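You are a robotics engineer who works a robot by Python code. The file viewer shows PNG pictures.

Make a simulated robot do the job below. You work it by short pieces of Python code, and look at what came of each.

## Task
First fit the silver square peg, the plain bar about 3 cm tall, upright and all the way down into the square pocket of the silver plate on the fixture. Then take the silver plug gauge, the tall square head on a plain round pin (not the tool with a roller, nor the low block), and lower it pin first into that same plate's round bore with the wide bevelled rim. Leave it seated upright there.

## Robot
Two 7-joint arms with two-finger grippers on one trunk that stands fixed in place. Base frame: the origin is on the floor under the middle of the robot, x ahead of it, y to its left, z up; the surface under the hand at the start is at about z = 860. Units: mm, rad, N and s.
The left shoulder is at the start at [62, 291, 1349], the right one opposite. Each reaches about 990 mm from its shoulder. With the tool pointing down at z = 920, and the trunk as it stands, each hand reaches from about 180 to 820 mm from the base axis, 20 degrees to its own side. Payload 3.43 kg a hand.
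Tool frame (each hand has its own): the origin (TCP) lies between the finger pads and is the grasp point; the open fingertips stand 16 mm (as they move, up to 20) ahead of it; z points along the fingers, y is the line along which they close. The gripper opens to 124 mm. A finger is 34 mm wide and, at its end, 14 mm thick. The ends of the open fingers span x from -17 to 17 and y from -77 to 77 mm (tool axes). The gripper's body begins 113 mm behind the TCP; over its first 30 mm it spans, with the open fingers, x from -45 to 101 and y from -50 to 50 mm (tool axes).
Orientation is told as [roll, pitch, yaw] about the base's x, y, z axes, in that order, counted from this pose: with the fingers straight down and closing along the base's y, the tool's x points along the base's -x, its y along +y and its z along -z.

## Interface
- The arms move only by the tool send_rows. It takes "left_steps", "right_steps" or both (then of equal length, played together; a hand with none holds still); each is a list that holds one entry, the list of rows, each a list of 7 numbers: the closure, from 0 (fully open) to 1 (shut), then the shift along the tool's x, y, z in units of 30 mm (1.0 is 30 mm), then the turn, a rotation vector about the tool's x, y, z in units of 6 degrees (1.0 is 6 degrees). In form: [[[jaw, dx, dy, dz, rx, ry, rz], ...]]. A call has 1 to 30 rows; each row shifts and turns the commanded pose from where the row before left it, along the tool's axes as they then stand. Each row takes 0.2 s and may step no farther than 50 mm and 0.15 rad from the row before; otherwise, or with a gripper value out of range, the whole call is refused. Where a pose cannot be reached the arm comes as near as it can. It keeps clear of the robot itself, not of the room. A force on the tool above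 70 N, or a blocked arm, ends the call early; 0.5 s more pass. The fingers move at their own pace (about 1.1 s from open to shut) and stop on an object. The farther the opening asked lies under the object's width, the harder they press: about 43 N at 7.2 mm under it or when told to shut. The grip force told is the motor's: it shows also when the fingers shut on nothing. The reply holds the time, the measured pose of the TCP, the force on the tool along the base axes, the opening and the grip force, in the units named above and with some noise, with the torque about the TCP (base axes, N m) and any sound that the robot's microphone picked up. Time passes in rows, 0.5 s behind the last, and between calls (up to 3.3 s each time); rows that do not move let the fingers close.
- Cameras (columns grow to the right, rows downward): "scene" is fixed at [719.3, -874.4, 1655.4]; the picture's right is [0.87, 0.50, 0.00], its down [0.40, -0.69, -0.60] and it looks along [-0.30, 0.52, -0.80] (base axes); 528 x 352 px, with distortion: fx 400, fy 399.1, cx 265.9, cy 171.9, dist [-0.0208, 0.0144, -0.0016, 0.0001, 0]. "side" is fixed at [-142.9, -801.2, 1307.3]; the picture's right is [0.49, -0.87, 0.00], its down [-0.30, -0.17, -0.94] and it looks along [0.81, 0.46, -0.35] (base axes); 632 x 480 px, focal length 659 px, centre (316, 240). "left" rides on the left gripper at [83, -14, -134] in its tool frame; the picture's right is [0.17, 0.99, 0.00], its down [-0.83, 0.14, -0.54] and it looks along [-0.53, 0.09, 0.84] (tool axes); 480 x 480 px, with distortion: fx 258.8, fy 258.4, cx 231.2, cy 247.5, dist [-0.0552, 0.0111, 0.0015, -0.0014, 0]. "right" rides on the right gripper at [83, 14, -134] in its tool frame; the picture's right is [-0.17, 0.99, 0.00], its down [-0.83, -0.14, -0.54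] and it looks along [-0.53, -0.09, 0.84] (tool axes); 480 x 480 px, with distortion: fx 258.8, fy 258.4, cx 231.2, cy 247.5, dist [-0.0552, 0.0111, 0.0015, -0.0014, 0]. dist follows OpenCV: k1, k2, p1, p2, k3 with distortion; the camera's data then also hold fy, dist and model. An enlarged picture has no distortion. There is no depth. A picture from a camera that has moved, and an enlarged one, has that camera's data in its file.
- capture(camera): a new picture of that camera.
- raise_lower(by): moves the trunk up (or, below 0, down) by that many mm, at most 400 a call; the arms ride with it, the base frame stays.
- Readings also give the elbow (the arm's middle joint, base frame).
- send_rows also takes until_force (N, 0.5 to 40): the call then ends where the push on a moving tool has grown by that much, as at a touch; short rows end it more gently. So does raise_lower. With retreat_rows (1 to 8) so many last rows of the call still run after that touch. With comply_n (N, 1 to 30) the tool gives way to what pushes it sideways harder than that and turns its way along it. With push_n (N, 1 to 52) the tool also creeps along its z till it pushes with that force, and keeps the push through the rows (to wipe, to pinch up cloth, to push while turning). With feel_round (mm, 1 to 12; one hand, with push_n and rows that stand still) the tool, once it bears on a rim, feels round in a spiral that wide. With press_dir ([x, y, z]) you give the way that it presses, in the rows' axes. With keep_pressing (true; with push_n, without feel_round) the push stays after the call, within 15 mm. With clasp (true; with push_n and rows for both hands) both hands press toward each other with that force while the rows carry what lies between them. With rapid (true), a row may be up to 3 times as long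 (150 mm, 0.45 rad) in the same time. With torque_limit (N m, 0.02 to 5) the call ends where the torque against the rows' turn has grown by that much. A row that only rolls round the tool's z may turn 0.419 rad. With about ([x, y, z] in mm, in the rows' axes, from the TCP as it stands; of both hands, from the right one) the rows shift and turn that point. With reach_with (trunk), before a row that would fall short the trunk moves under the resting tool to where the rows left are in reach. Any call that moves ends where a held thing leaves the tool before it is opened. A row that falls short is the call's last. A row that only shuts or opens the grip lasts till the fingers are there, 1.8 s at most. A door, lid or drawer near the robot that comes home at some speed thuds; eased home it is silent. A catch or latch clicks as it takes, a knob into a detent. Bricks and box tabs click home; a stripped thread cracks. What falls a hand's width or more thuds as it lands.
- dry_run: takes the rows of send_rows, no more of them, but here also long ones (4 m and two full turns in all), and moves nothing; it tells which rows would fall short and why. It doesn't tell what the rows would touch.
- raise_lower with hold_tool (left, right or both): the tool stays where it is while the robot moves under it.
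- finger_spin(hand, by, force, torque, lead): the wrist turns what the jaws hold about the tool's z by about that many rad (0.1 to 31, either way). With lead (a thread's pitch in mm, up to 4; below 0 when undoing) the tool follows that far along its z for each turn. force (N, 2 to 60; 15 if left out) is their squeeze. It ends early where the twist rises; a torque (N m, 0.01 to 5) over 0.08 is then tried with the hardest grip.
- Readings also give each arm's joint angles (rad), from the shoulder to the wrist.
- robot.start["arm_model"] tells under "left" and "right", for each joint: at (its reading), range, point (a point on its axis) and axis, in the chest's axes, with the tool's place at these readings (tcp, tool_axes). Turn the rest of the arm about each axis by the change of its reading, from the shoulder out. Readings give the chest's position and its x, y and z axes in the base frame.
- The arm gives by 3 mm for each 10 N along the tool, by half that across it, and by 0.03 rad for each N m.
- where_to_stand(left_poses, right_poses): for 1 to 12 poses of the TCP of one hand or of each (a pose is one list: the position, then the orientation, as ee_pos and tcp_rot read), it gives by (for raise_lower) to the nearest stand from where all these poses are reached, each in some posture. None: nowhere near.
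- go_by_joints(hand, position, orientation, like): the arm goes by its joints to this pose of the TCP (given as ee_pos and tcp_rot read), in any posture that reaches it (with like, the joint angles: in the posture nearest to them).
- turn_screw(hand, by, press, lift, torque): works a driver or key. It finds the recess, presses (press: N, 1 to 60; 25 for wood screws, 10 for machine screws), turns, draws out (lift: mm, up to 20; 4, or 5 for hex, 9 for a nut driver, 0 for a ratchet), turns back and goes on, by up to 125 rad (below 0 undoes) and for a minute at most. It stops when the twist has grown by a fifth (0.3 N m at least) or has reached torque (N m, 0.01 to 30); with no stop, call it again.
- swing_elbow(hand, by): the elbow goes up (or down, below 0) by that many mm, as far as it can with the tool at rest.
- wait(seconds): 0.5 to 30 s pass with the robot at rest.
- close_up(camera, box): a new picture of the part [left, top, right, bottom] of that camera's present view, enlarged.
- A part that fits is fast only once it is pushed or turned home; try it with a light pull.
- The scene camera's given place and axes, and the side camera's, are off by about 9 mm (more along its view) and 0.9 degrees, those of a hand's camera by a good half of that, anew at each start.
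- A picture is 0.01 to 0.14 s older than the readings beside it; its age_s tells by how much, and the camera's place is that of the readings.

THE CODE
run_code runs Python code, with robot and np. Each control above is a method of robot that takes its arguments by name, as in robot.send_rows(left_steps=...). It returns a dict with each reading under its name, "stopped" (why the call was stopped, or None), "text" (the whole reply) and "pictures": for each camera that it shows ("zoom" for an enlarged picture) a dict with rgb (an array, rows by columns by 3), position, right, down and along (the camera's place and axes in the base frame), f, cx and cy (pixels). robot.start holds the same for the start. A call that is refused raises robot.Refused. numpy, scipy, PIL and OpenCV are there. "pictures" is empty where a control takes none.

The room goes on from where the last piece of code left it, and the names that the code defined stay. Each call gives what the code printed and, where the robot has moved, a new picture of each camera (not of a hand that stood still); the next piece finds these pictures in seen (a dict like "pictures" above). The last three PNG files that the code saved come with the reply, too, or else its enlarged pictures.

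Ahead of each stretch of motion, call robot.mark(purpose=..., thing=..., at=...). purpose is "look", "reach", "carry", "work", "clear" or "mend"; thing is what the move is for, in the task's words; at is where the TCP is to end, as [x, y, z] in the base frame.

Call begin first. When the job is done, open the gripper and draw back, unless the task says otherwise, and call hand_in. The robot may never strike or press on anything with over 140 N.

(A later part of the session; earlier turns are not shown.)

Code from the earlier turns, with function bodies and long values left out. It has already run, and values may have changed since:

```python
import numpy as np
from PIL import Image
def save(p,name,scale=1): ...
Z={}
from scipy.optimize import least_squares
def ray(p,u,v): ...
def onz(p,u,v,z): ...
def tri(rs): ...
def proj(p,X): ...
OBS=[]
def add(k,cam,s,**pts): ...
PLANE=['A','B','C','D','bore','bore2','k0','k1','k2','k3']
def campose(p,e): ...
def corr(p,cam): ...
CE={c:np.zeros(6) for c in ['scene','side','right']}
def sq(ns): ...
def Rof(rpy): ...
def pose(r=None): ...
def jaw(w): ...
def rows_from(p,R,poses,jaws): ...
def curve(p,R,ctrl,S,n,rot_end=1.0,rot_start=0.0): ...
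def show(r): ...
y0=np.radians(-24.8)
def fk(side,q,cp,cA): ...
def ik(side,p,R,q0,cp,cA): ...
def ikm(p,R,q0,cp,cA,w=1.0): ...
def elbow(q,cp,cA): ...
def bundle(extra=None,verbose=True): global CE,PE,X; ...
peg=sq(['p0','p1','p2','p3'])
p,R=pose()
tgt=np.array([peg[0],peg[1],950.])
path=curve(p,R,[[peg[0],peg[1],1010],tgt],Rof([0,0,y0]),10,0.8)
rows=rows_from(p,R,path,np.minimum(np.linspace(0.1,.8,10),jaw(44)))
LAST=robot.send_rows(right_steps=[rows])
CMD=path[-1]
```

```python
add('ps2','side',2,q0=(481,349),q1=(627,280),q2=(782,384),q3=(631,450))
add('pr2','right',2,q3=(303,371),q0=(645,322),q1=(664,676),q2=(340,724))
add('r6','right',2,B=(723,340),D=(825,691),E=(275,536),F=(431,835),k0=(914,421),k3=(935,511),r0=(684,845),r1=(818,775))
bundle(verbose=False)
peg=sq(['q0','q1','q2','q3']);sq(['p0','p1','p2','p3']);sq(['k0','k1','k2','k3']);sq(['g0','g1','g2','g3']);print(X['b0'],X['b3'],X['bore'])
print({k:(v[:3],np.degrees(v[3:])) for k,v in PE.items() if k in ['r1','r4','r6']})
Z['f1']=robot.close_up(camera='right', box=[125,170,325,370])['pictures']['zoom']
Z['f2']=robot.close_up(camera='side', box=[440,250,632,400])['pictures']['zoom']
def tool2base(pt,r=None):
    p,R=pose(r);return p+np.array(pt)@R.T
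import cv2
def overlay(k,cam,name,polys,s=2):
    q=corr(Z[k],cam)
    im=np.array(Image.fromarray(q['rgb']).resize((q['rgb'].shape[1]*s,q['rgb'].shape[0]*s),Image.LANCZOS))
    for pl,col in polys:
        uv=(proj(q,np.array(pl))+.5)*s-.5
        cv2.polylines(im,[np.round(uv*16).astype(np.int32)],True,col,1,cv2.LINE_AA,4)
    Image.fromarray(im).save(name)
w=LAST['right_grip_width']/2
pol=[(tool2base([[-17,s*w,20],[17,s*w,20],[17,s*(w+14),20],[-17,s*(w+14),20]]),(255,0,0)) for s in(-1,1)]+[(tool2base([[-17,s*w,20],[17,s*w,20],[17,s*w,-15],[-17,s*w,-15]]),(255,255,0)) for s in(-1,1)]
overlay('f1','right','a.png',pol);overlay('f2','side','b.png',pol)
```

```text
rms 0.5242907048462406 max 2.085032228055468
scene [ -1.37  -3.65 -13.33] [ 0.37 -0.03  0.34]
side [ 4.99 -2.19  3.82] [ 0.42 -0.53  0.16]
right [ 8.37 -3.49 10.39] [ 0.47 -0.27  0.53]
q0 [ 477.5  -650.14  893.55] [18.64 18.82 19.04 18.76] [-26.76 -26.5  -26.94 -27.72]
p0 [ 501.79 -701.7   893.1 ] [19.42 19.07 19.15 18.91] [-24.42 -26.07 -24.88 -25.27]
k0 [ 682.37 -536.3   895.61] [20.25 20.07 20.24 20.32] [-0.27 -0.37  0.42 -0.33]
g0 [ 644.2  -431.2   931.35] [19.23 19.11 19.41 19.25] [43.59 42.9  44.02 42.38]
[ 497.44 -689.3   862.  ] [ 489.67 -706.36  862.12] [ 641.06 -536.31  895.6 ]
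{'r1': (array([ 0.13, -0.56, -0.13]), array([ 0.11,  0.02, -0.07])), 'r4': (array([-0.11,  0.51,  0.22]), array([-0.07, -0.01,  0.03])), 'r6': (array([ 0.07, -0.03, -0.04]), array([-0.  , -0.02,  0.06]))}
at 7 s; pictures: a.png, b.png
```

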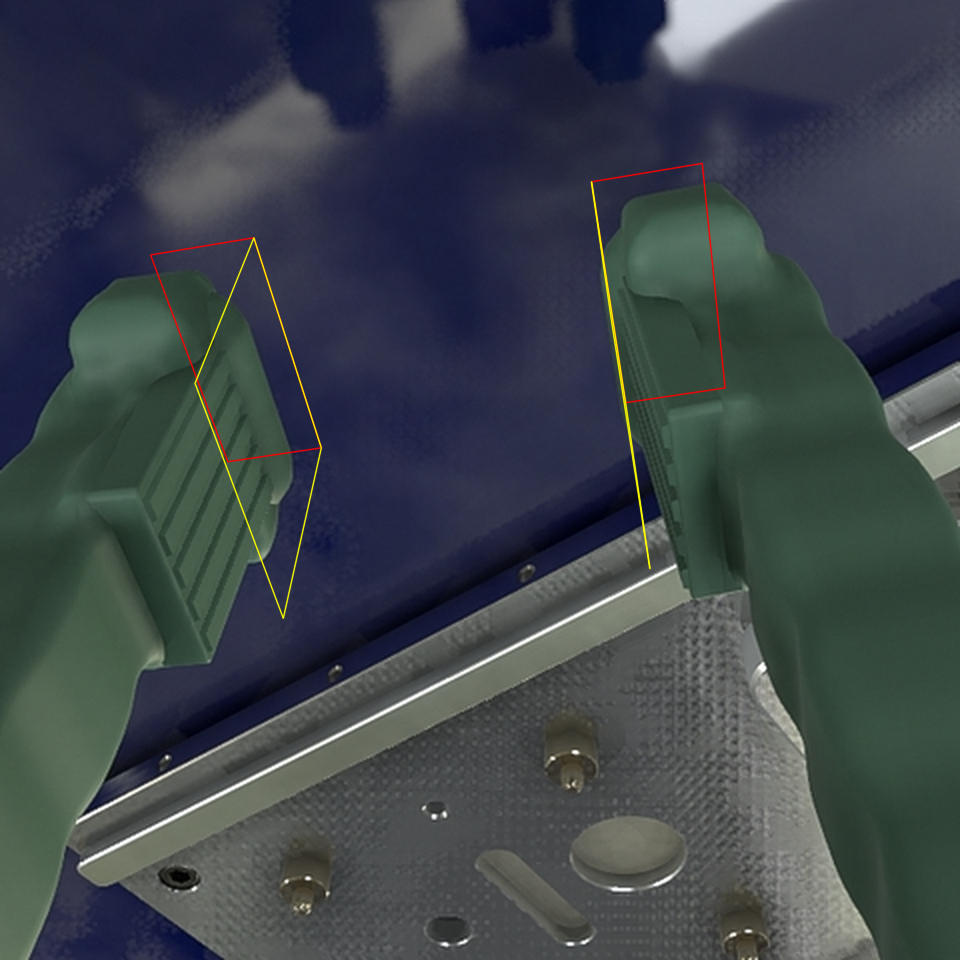

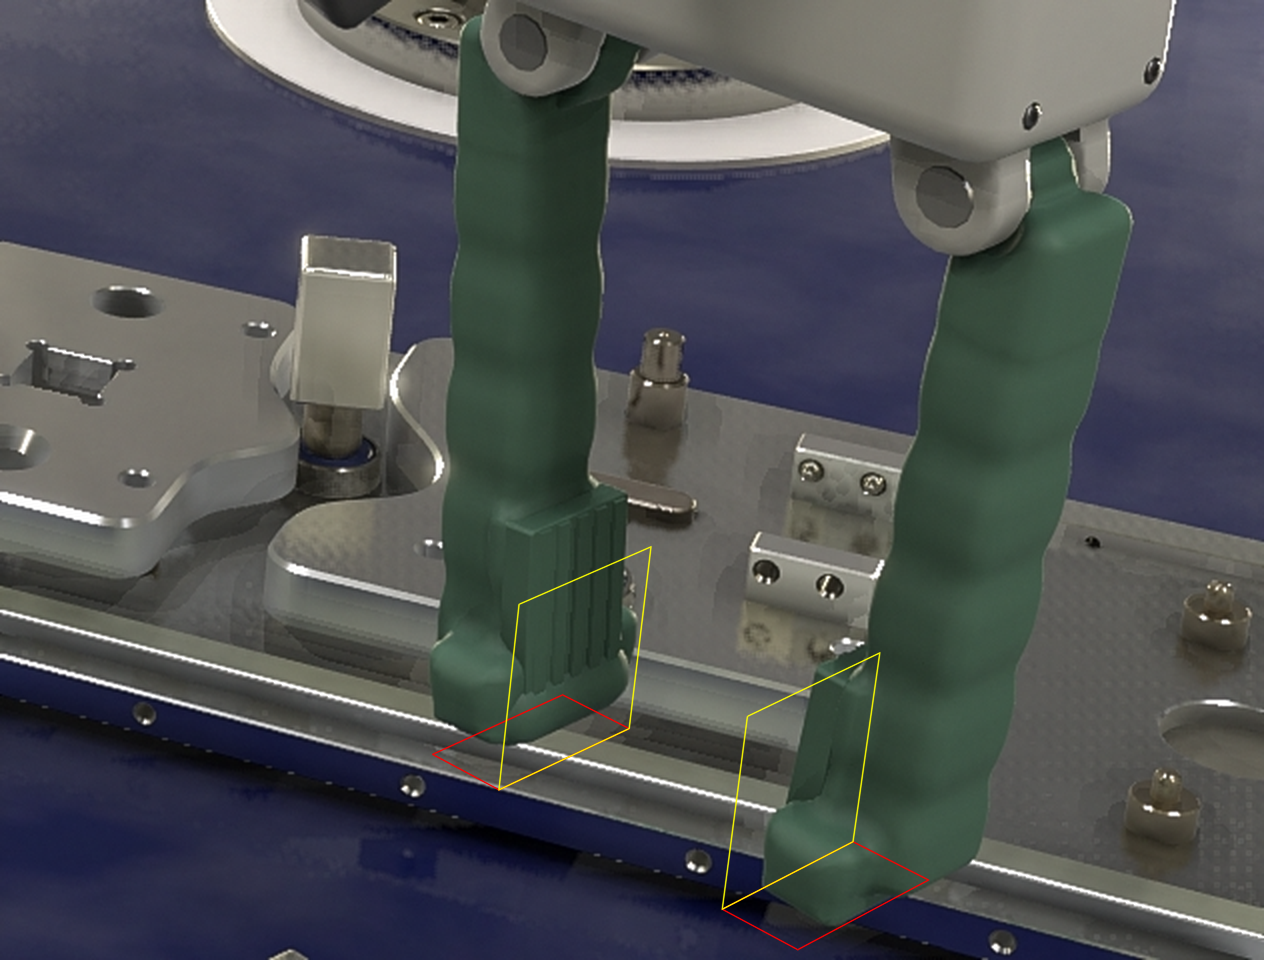

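```python
TOBS=[]  # (picture, cam, toolpose, feature, sx, sy, u, v)
def addt(k,cam,s,feat,pts,r=None):
    tp=pose(r)
    for (sx,sy),(u,v) in pts.items(): TOBS.append((k,cam,tp,feat,sx,sy,(u+.5)/s-.5,(v+.5)/s-.5))
addt('f1','right',2,'pad44',{(1,-1):(135,492),(-1,-1):(210,660),(1,1):(668,410),(-1,1):(692,597)})
addt('f2','side',2,'pad44',{(1,1):(527,535),(-1,1):(627,496),(1,-1):(818,664)})
addt('f2','side',2,'piv',{(1,1):(522,42),(1,-1):(944,197)})
TF={'pad44':np.array([11,25,-15.]),'piv':np.array([15,45,-100.])}
def bundle(extra=None,verbose=False):
    global CE,X,PE,TF
    cnt={}
    for k,c,n,u,v in OBS: cnt.setdefault(n,[]).append(ray(corr(Z[k],c),u,v))
    names=[n for n in cnt if len(cnt[n])>1]
    gs=[];gi={}
    for k,c,n,u,v in OBS:
        if c=='right' and k not in gi:
            for i,g in enumerate(gs):
                if np.linalg.norm(g-Z[k]['position'])<1e-6: gi[k]=i;break
            else: gs.append(np.array(Z[k]['position']));gi[k]=len(gs)-1
    x0=np.concatenate([CE[c] for c in CE]+[tri(cnt[n])[0] for n in names]+[np.zeros(6*len(gs))]+[TF[t] for t in TF])
    sig={'scene':[5,5,9,.009,.009,.009],'side':[5,5,9,.009,.009,.009],'right':[3,3,5,.005,.005,.005]}
    o3=18+3*len(names);o4=o3+6*len(gs)
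    def f(x,ret=False):
        E={c:x[6*i:6*i+6] for i,c in enumerate(CE)}
        Xs={n:x[18+3*i:21+3*i] for i,n in enumerate(names)}
        G=x[o3:o4].reshape(-1,6);T={t:x[o4+3*i:o4+3*i+3] for i,t in enumerate(TF)}
        cps={};r=[];rt=[]
        for k,c,n,u,v in OBS:
            if n not in Xs: continue
            if k not in cps: cps[k]=campose(Z[k],E[c]+(G[gi[k]] if k in gi else 0))
            o,R=cps[k];d=R.T@(Xs[n]-o);p=Z[k]
            r+=[p['cx']+p['f']*d[0]/d[2]-u,p['cy']+p['f']*d[1]/d[2]-v]
        cps={}
        for k,c,tp,ft,sx,sy,u,v in TOBS:
            if k not in cps: cps[k]=campose(Z[k],E[c])
            o,R=cps[k];d=R.T@(tp[0]+tp[1]@(T[ft]*[sx,sy,1])-o);p=Z[k]
            rt+=[p['cx']+p['f']*d[0]/d[2]-u,p['cy']+p['f']*d[1]/d[2]-v]
        if ret: return E,Xs,np.array(r),{k:G[i] for k,i in gi.items()},T,np.array(rt)
        r=list(np.array(r)/1.0)+list(np.array(rt)/1.5)
        for c in E: r+=list(E[c]/sig[c])
        r+=list((G/[.4,.4,.4,.0012,.0012,.0012]).ravel())
        zs=np.array([Xs[n][2] for n in PLANE]);r+=list((zs-zs.mean())/.15)
        zs=np.array([Xs[n][2] for n in ['p0','p1','p2','p3','q0','q1','q2','q3']]);r+=list((zs-zs.mean())/.2)
        if extra: r+=list(extra(E,Xs))
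        return np.array(r)
    s=least_squares(f,x0,loss='soft_l1',f_scale=2,x_scale='jac',max_nfev=60)
    CE,X,r,PE,TF,rt=f(s.x,True)
    print('rms',np.sqrt((r**2).mean()),'max',abs(r).max(),'tool',rt,TF)
    for c in CE: print(c,CE[c][:3],np.degrees(CE[c][3:]))
    return s
bundle()
peg=sq(['q0','q1','q2','q3']);sq(['k0','k1','k2','k3']);sq(['g0','g1','g2','g3']);print(X['b0'],X['b3'],X['bore'])
overlay('f1','right','a.png',pol);overlay('f2','side','b.png',pol)
print(Z['f1']['position'],seen['right']['position'],pose()[0]+pose()[1]@[83,14,-134])
```

```text
rms 0.5316116707538977 max 2.175637343399387 tool [ 0.22 -0.73 -0.54  0.58 -0.13  0.89  0.16 -0.23  1.42 -0.46 -0.85 -1.14
 -1.46  2.4  -0.18  0.49  0.16 -0.45] {'pad44': array([ 12.29,  27.3 , -23.55]), 'piv': array([  13.14,   38.22, -107.29])}
scene [ -1.87  -4.81 -10.86] [ 0.4  -0.04  0.36]
side [ 3.11 -0.74  4.79] [ 0.49 -0.53  0.17]
right [ 9.07 -5.12  9.93] [ 0.49 -0.23  0.57]
q0 [ 476.42 -648.34  893.12] [18.7  18.87 18.96 18.72] [-26.57 -26.84 -27.03 -27.66]
k0 [ 680.43 -534.89  895.75] [20.22 20.04 20.21 20.28] [-0.27 -0.37  0.4  -0.33]
g0 [ 642.39 -429.98  931.43] [19.2  19.08 19.37 19.21] [43.59 42.88 44.   42.36]
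[ 495.73 -687.53  862.06] [ 487.97 -704.55  862.18] [ 639.19 -534.9   895.74]
[ 436.  -653.8 1083.9] [ 436.  -653.8 1083.9] [ 436.   -654.79 1084.01]
at 7 s; pictures: a.png, b.png
```

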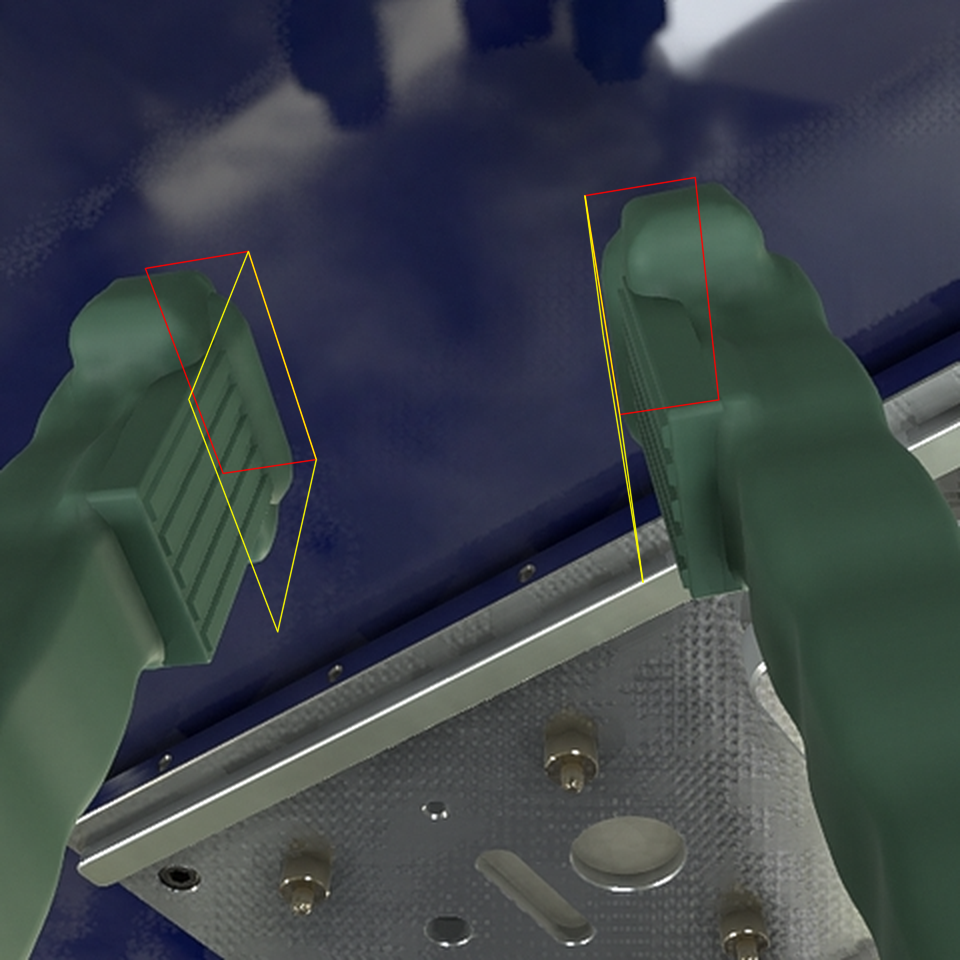

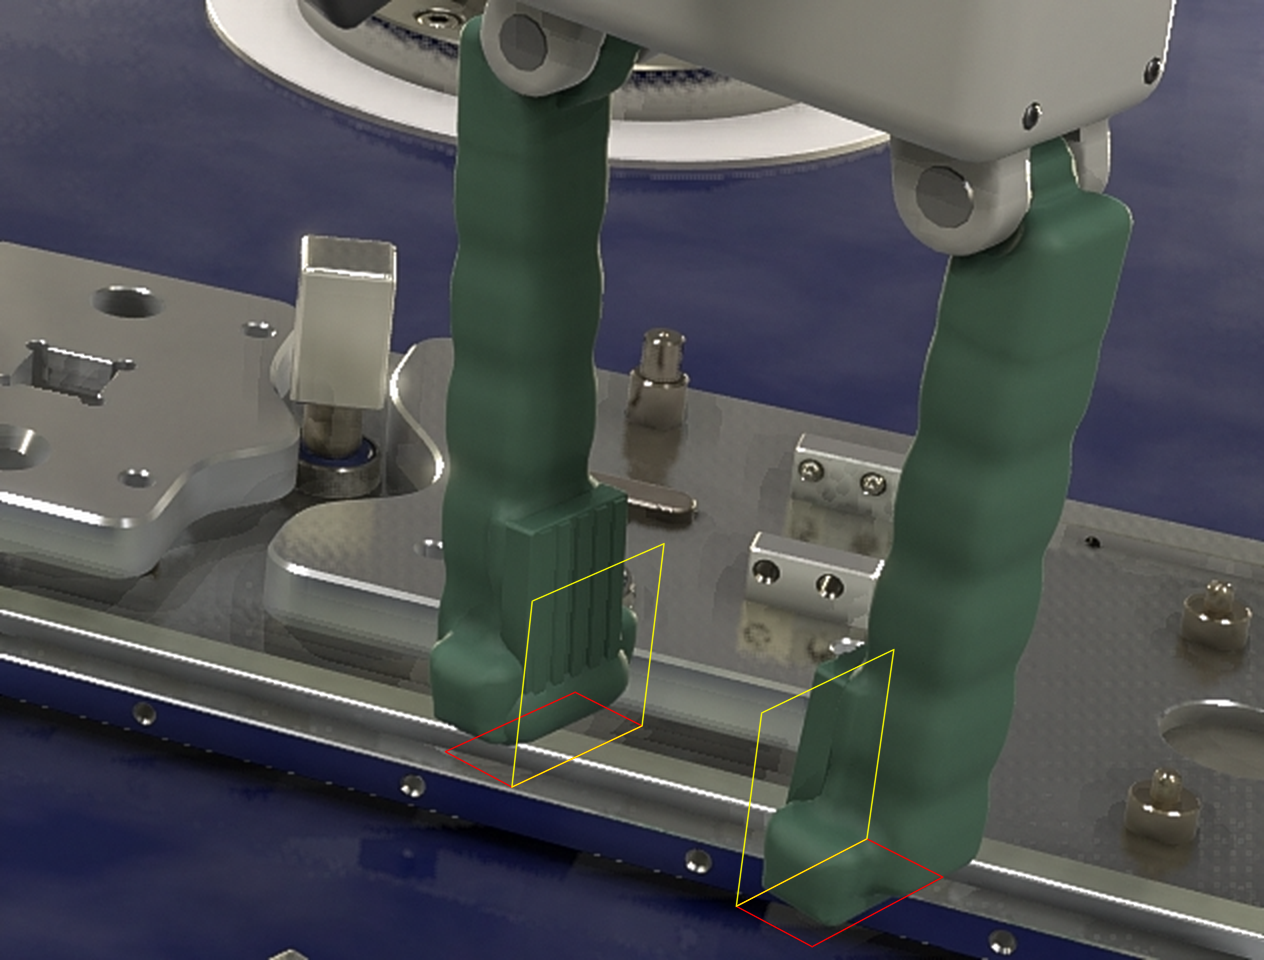

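```python
y1=np.radians(-27.0)
p,R=CMD
tgt=np.array([peg[0],peg[1],922.])
path=curve(p,R,[[peg[0],peg[1],945],tgt],Rof([0,0,y1]),6,0.8)
rows=rows_from(p,R,path,[jaw(44)]*6)
robot.mark(purpose='reach',thing='silver square peg',at=[float(peg[0]),float(peg[1]),895])
LAST=robot.send_rows(right_steps=[rows]);show(LAST);CMD=path[-1];print(CMD[0])
Z['pr3']=robot.close_up(camera='right', box=[135,160,305,330])['pictures']['zoom']
Z['ps3']=robot.close_up(camera='side', box=[405,325,563,445])['pictures']['zoom']
save(Z['pr3'],'a.png',2);save(Z['ps3'],'b.png',2)
```

```text
{'stopped': None, 't': 9.3, 'right_ee_pos': [476.9, -647.3, 922.5], 'right_tcp_rot': [-0.004, 0.003, -0.473], 'right_wrist_force': [0.8, -0.1, -0.2], 'right_moment': [0.0, -0.01, 0.0], 'right_grip_width': 44.2, 'right_grasp_force': 0.0, 'right_joint angles': [1.939, 1.255, -1.838, 1.389, -1.272, 0.042, 2.187]}
[ 476.42 -648.34  922.  ]
at 9 s; pictures: scene, right, side, a.png, b.png
```

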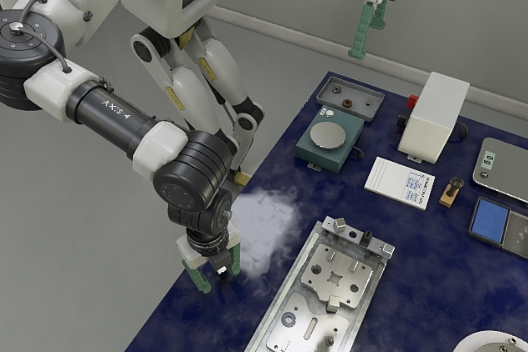

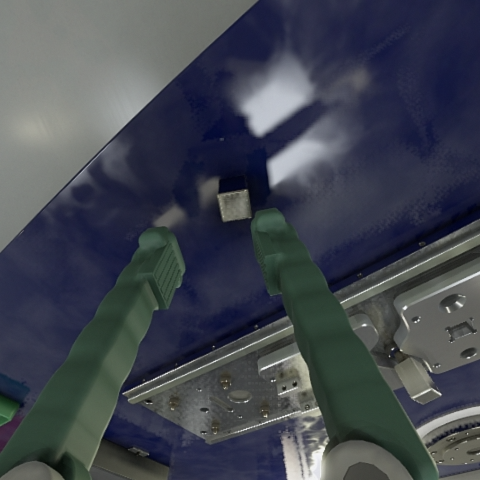

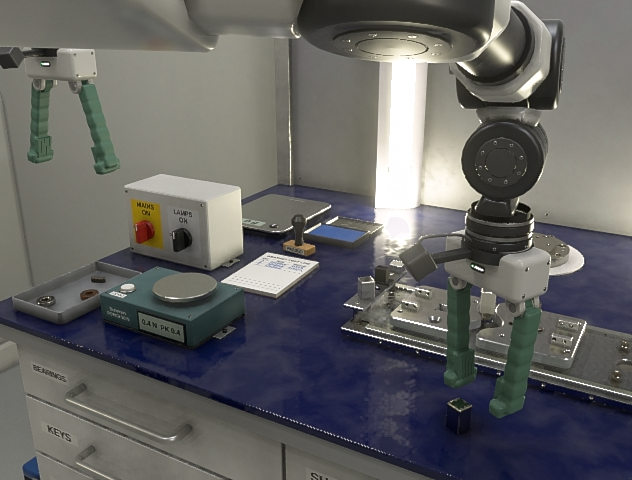

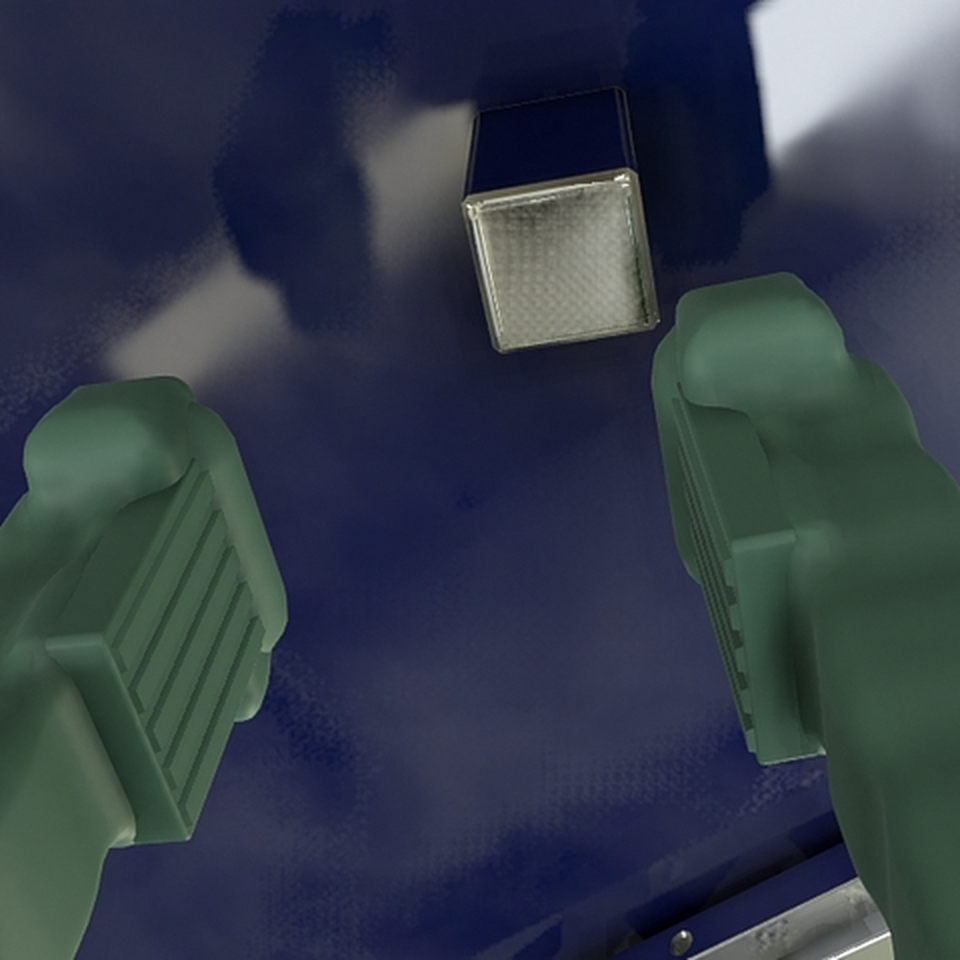

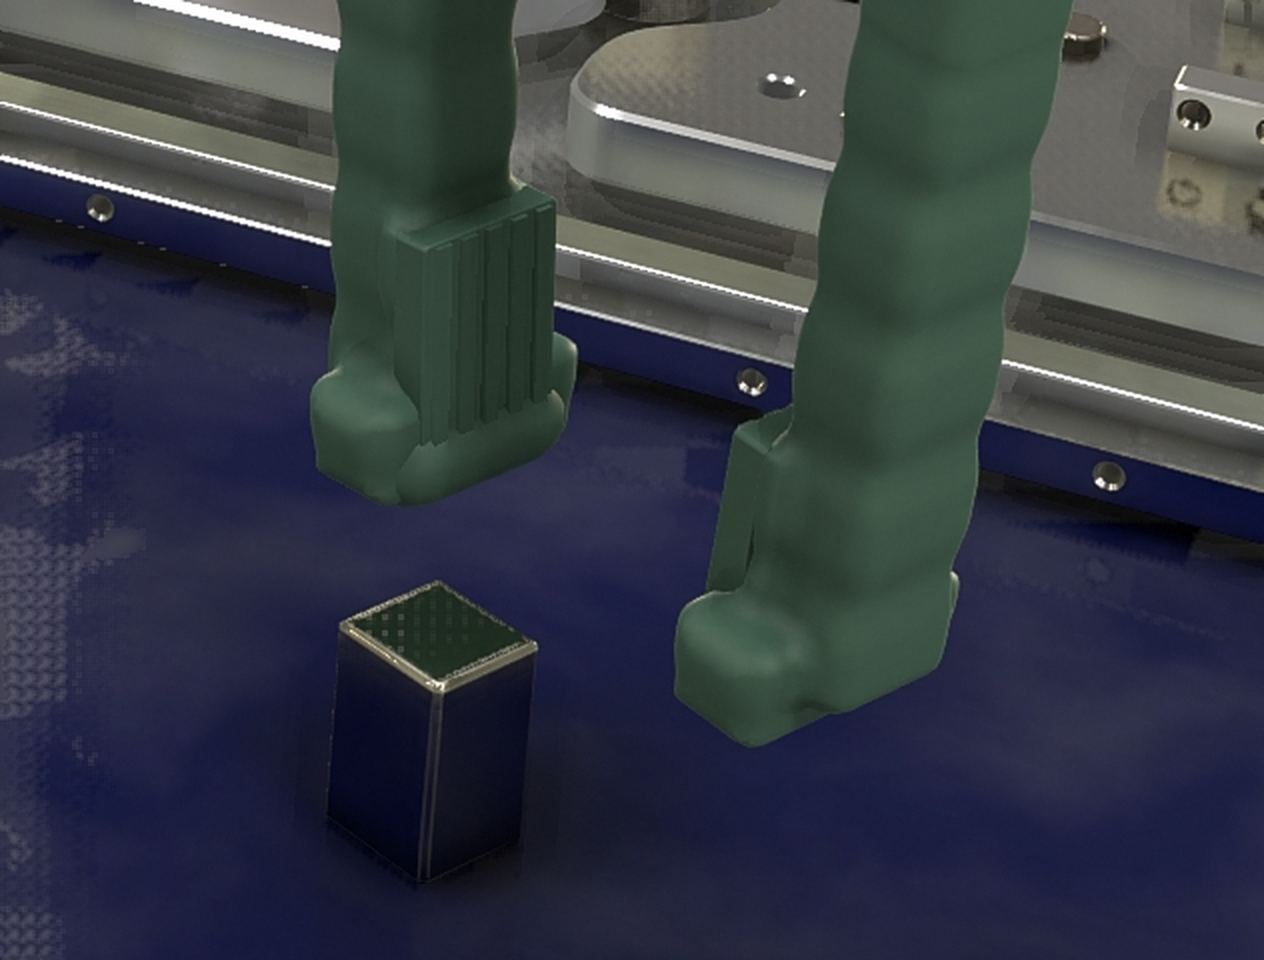

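```python
add('ps3','side',2,u0=(339,626),u1=(439,580),u2=(539,647),u3=(438,694))
add('pr3','right',2,u3=(463,200),u0=(634,168),u1=(659,325),u2=(498,353))
addt('pr3','right',2,'pad44',{(1,-1):(103,637),(-1,-1):(190,838),(1,1):(733,541),(-1,1):(760,764)})
addt('ps3','side',2,'pad44',{(1,1):(421,250),(-1,1):(556,202),(1,-1):(734,432)})
LAST=robot.wait(seconds=1.0);show(LAST)
Z['pr4']=robot.close_up(camera='right', box=[135,160,305,330])['pictures']['zoom']
Z['ps4']=robot.close_up(camera='side', box=[405,325,563,445])['pictures']['zoom']
Z['r7']=robot.close_up(camera='right', box=[370,265,480,375])['pictures']['zoom']
save(Z['pr4'],'a.png',2);save(Z['ps4'],'b.png',2);save(Z['r7'],'c.png',2)
```

```text
{'stopped': None, 't': 10.3, 'right_ee_pos': [477.1, -647.5, 922.5], 'right_tcp_rot': [-0.004, 0.003, -0.473], 'right_wrist_force': [0.1, 0.0, -0.2], 'right_moment': [-0.01, -0.02, 0.0], 'right_grip_width': 44.2, 'right_grasp_force': 0.0, 'right_joint angles': [1.939, 1.255, -1.838, 1.389, -1.272, 0.042, 2.187]}
at 10 s; pictures: scene, side, a.png, b.png, c.png
```

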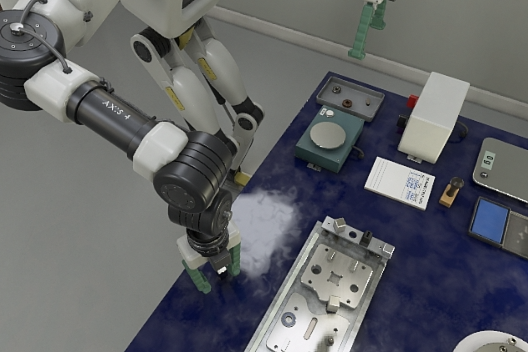

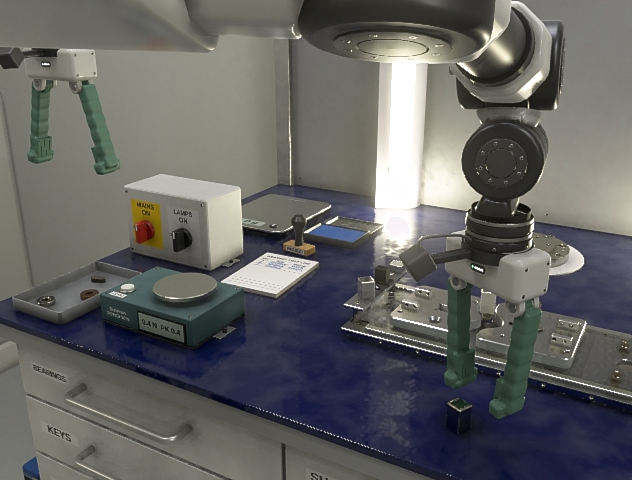

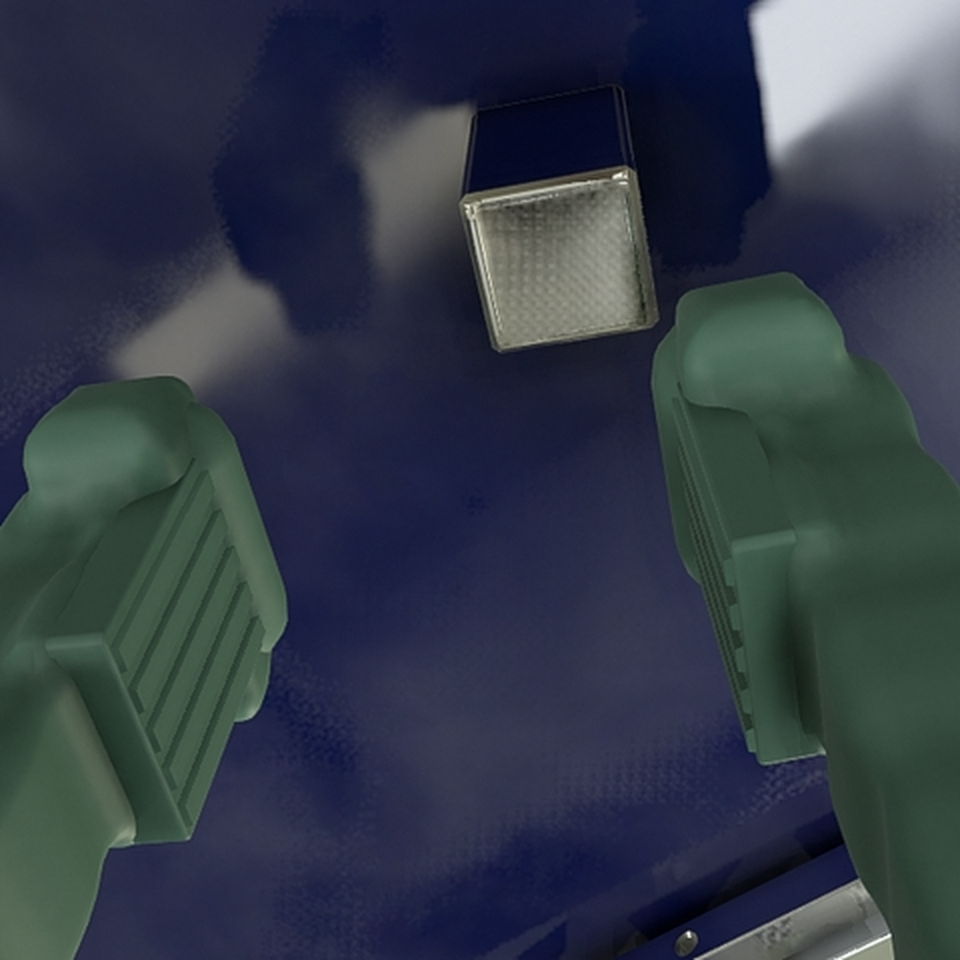

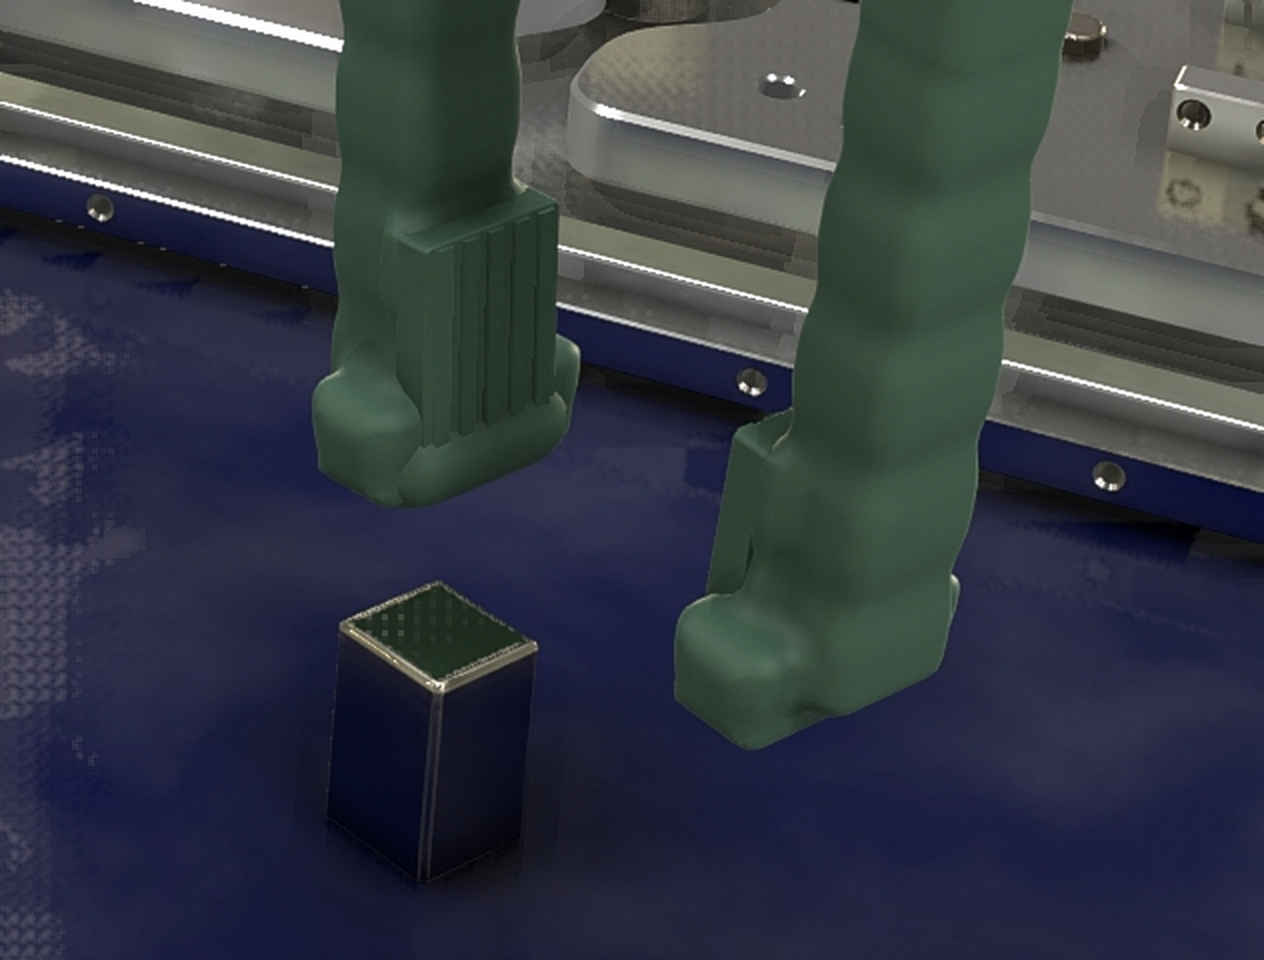

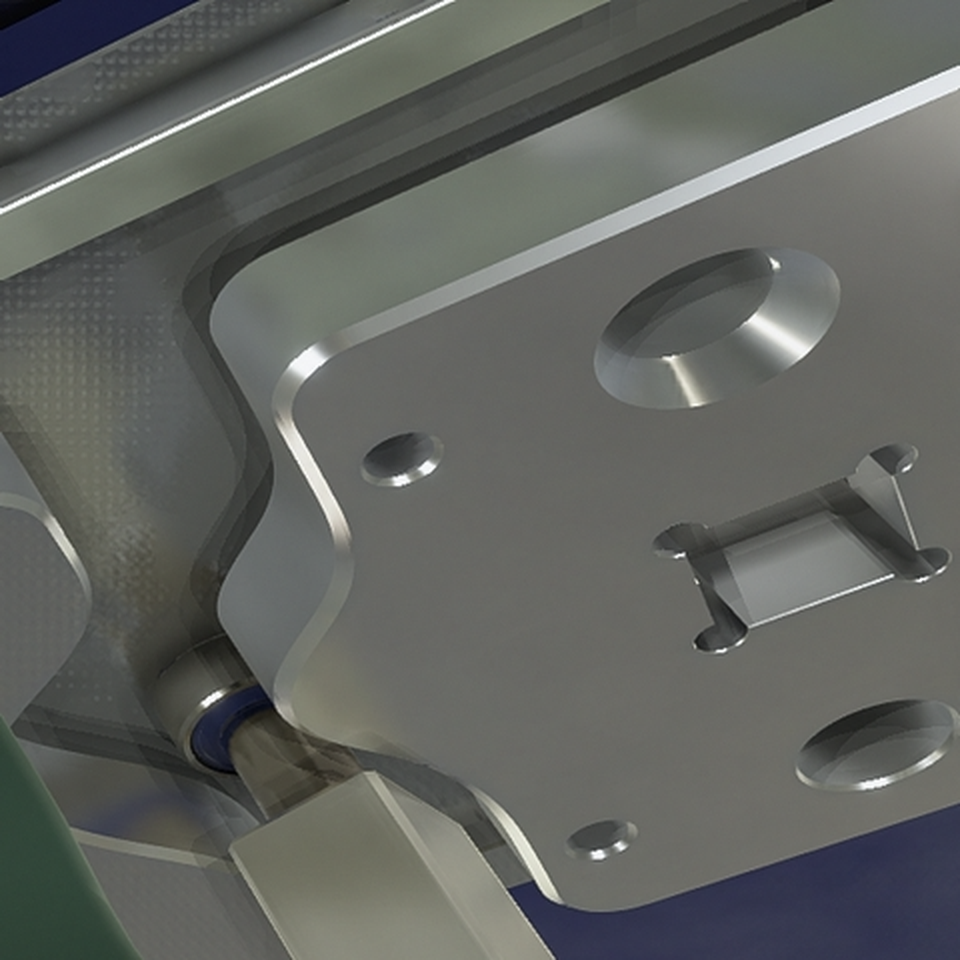

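```python
OBS=[o for o in OBS if o[2] not in ('q0','q1','q2','q3','u0','u1','u2','u3')]
add('ps4','side',2,q0=(339,626),q1=(439,580),q2=(539,647),q3=(438,694))
add('pr4','right',2,q3=(461,199),q0=(632,167),q1=(657,324),q2=(496,352))
add('r7','right',2,B=(402,459),D=(602,840),bore=(717,328),bore2=(879,745),k0=(682,540),k1=(892,460),k2=(922,564),k3=(721,638))
bundle()
peg=sq(['q0','q1','q2','q3']);sq(['k0','k1','k2','k3']);sq(['g0','g1','g2','g3']);print(X['b0'],X['b3'],X['bore'])
p,R=pose();print('peg in tool',R.T@(peg-p))
print({k:(v[:3],np.degrees(v[3:])) for k,v in PE.items() if k in ['r1','r4','r6','r7']})
```

```text
rms 0.5213286333506617 max 1.9411937679068956 tool [-3.   -1.99 -3.39 -0.92 -6.4  -0.45 -5.4  -1.85  3.92  3.83  1.73  2.78
  1.45  6.47 -0.29  0.85  0.27 -0.77  1.83  0.72  2.35  2.5   5.02  0.86
  5.75  0.21 -0.22 -1.61 -1.91 -2.82 -2.65 -2.43] {'pad44': array([ 12.4 ,  27.35, -22.33]), 'piv': array([  14.69,   38.2 , -108.05])}
scene [ -2.08  -4.21 -12.23] [0.51 0.05 0.42]
side [ 0.22 -1.22  3.69] [ 0.54 -0.39  0.33]
right [10.13 -5.8   9.39] [ 0.43 -0.22  0.67]
q0 [ 467.55 -626.94  892.77] [18.88 18.83 18.86 18.82] [-26.58 -26.64 -26.61 -26.56]
k0 [ 681.19 -533.9   895.92] [20.26 20.06 20.19 20.27] [-0.3  -0.87  0.3  -0.64]
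g0 [ 643.22 -428.76  931.94] [19.23 19.11 19.4  19.26] [43.42 42.78 43.85 42.25]
[ 495.89 -686.24  861.64] [ 488.09 -703.28  861.7 ] [ 639.87 -533.78  895.91]
peg in tool [17.78 14.07 29.73]
{'r1': (array([ 0.21, -0.31, -0.17]), array([ 0.05,  0.03, -0.01])), 'r4': (array([-0.12,  0.54,  0.29]), array([-0.07, -0.03,  0.04])), 'r6': (array([-0.26,  0.02,  0.02]), array([ 0.01, -0.03,  0.02])), 'r7': (array([ 0.01, -0.21,  0.05]), array([ 0.03,  0.  , -0.02]))}
at 10 s; pictures: none, as the robot has not moved
```

```python
y1=np.radians(-26.6)
p,R=CMD
gx,gy=peg[0]-0.3,peg[1]-0.5
tgt=np.array([gx,gy,895.])
path=curve(p,R,[[gx,gy,923],[gx,gy,921],tgt],Rof([0,0,y1]),7,0.6)
print(np.array([a for a,b in path]))
rows=rows_from(p,R,path,[jaw(44)]*6+[jaw(38)])+[[1,0,0,0,0,0,0]]
robot.mark(purpose='reach',thing='silver square peg',at=[float(gx),float(gy),895])
LAST=robot.send_rows(right_steps=[rows]);show(LAST);CMD=path[-1];print(CMD[0])
Z['pr5']=robot.close_up(camera='right', box=[155,185,275,305])['pictures']['zoom']
Z['ps5']=robot.close_up(camera='side', box=[405,365,510,445])['pictures']['zoom']
save(Z['pr5'],'a.png',2);save(Z['ps5'],'b.png',2)
```

```text
[[ 474.86 -644.8   922.14]
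 [ 472.28 -638.91  922.12]
 [ 469.19 -631.86  920.36]
 [ 467.55 -628.12  913.24]
 [ 467.28 -627.52  905.31]
 [ 467.25 -627.45  898.87]
 [ 467.25 -627.44  895.  ]]
{'stopped': None, 't': 12.9, 'right_ee_pos': [468.9, -627.7, 895.9], 'right_tcp_rot': [-0.005, 0.005, -0.465], 'right_wrist_force': [0.3, 0.2, 0.1], 'right_moment': [0.0, 0.0, 0.03], 'right_grip_width': 19.2, 'right_grasp_force': 43.4, 'right_joint angles': [1.874, 1.257, -1.831, 1.456, -1.216, 0.007, 2.239]}
[ 467.25 -627.44  895.  ]
at 13 s; pictures: scene, right, side, a.png, b.png
```

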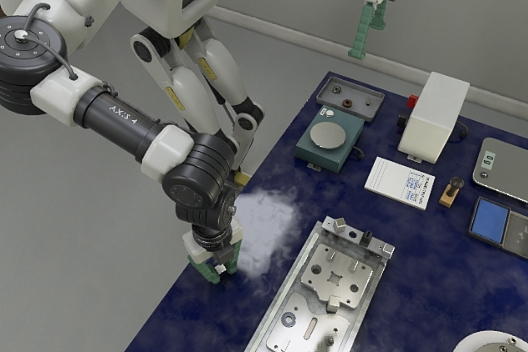

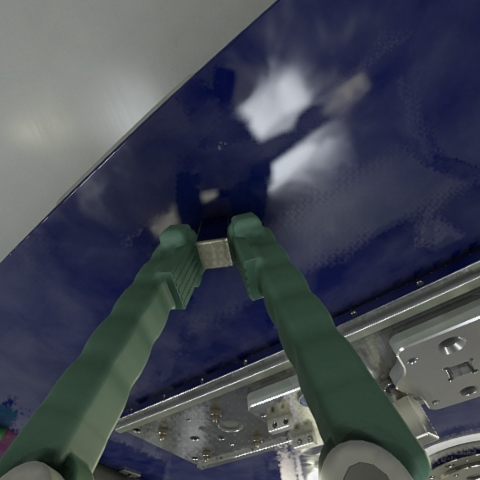

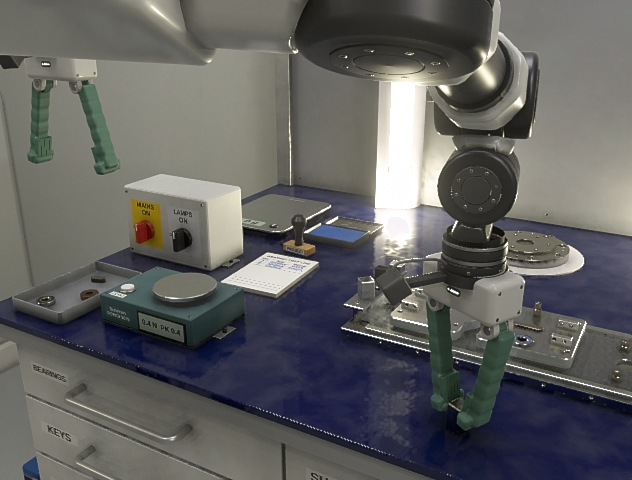

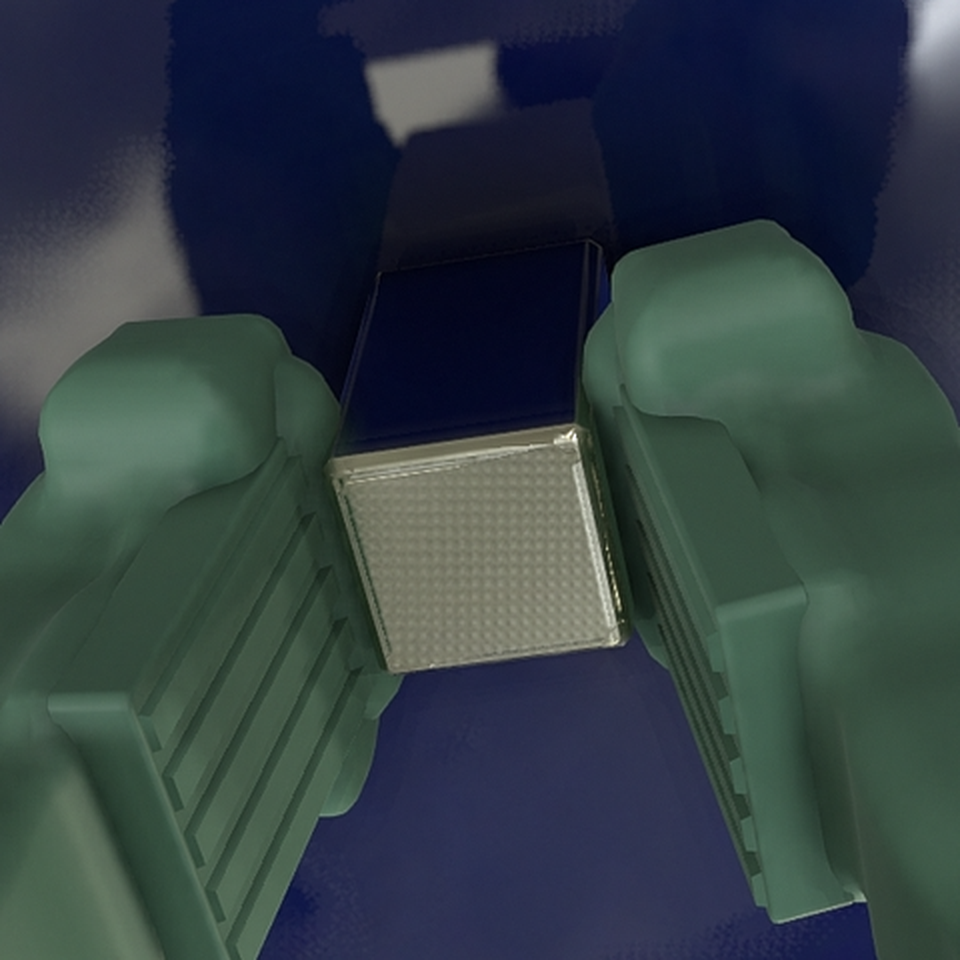

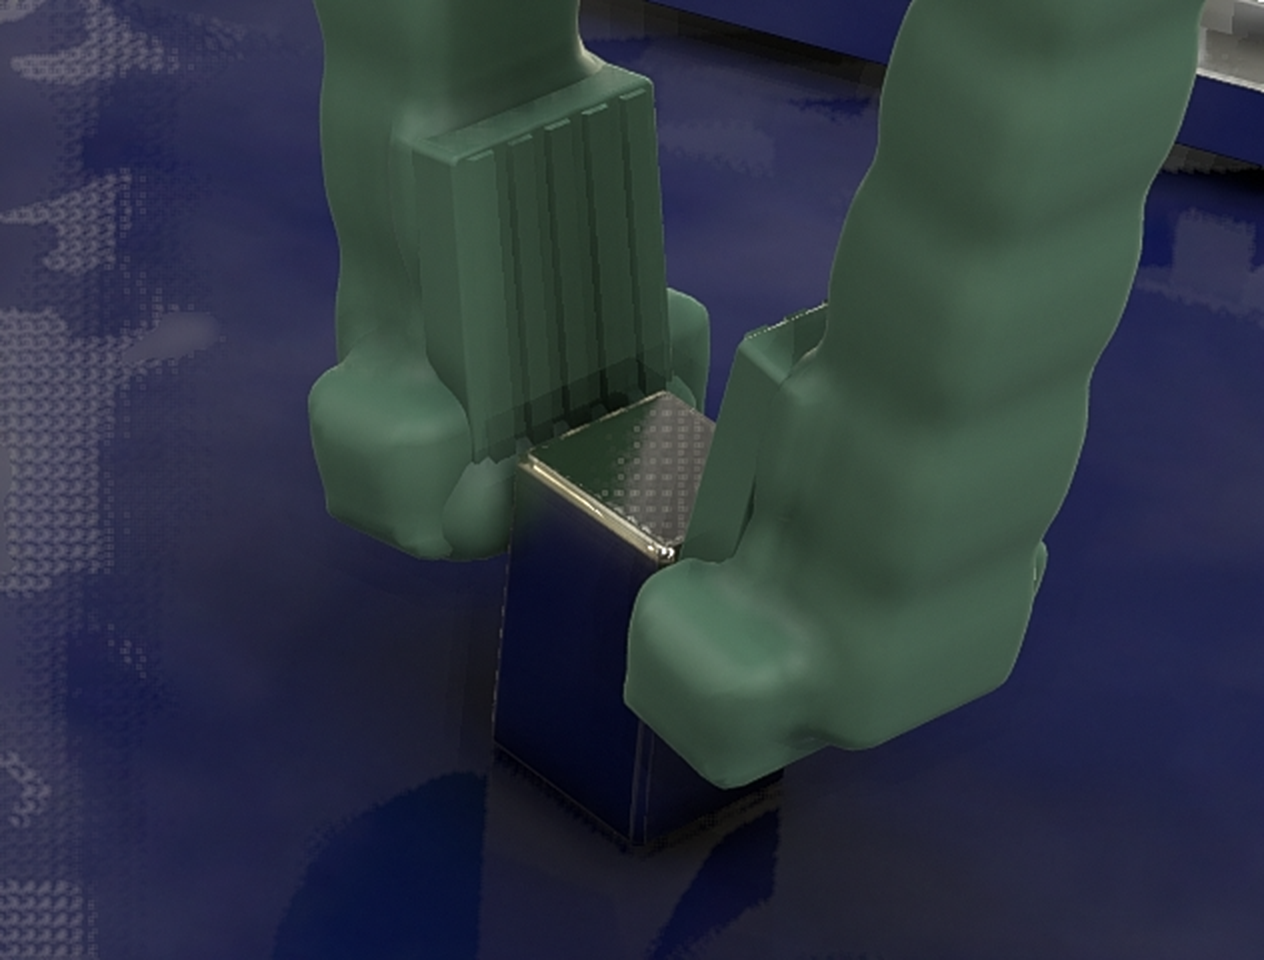

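```python
p,R=pose()
for n,(a,b) in {'q0':((519,463),(584,428)),'q3':((667,560),(329,465))}.items():
    x,e=tri([ray(corr(Z['ps5'],'side'),a[0]/2-.25,a[1]/2-.25),ray(corr(Z['pr5'],'right'),b[0]/2-.25,b[1]/2-.25)])
    print(n,x,e,R.T@(x-p))
qq=corr(Z['pr5'],'right')
c=np.array([onz(qq,u/2-.25,v/2-.25,892.8) for u,v in [(584,428),(628,643),(386,673),(329,465)]])
print(c.mean(0),R.T@(c.mean(0)-p),np.degrees(np.arctan2(*(c[0]-c[3])[[1,0]]))-90)
print(X['r0'],X['r1'])
pk=sq(['k0','k1','k2','k3'])
off=R.T@(c.mean(0)-p)
yp=np.radians(-0.3)
S=Rof([0,0,yp])
tgt=np.array([*(pk-S@off)[:2],939.])
p,R=CMD
path=curve(p,R,[[p[0],p[1],985],[600,-560,985],[tgt[0],tgt[1],985],tgt],S,14,0.8,0.1)
print(np.array([a for a,b in path]))
rows=rows_from(p,R,path,[1]*14)+[[1,0,0,0,0,0,0]]
d=robot.dry_run(right_steps=[rows])['text'];print(d)
if 'every row' in d:
    robot.mark(purpose='carry',thing='silver square peg',at=[float(tgt[0]),float(tgt[1]),921])
    LAST=robot.send_rows(right_steps=[rows]);show(LAST);CMD=path[-1];print(CMD[0])
    Z['r8']=robot.close_up(camera='right', box=[160,165,280,285])['pictures']['zoom']
    Z['s8']=robot.close_up(camera='side', box=[385,265,490,345])['pictures']['zoom']
    save(Z['r8'],'a.png',2);save(Z['s8'],'b.png',2)
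```

```text
q0 [ 464.3  -615.22  892.27] [0.4, 0.4] [9.69 9.11 3.63]
q3 [ 455.76 -631.78  892.56] [0.3, 0.3] [ 9.9  -9.52  3.44]
[ 468.54 -628.    892.8 ] [ 0.18 -0.41  3.1 ] -27.19963417955215
[ 695.02 -600.64  927.68] [ 688.99 -582.37  927.98]
k0 [ 681.19 -533.9   895.92] [20.26 20.06 20.19 20.27] [-0.3  -0.87  0.3  -0.64]
[[ 467.9  -627.12  904.98]
 [ 471.51 -625.3   919.34]
 [ 480.63 -620.79  935.41]
 [ 495.9  -613.35  949.89]
 [ 515.87 -603.82  961.16]
 [ 538.77 -593.13  969.14]
 [ 563.21 -582.    974.23]
 [ 588.09 -570.98  976.75]
 [ 612.45 -560.51  976.86]
 [ 635.31 -551.04  974.5 ]
 [ 655.53 -543.    969.31]
 [ 671.31 -537.04  960.57]
 [ 679.75 -534.04  948.81]
 [ 681.37 -533.49  939.  ]]
every row is in reach
{'stopped': "stopped in row 7 (left hand): the arm was blocked (arm near the robot's body); the commanded pose is now the measured one", 't': 14.7, 'right_ee_pos': [522.9, -600.7, 964.7], 'right_tcp_rot': [0.002, 0.0, -0.3], 'right_wrist_force': [-0.6, -0.1, -0.1], 'right_moment': [0.0, -0.03, 0.01], 'right_grip_width': 19.2, 'right_grasp_force': 43.4, 'right_joint angles': [2.07, 1.124, -1.93, 1.384, -1.314, 0.096, 2.135]}
[ 681.37 -533.49  939.  ]
at 15 s; pictures: scene, right, side, a.png, b.png
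```

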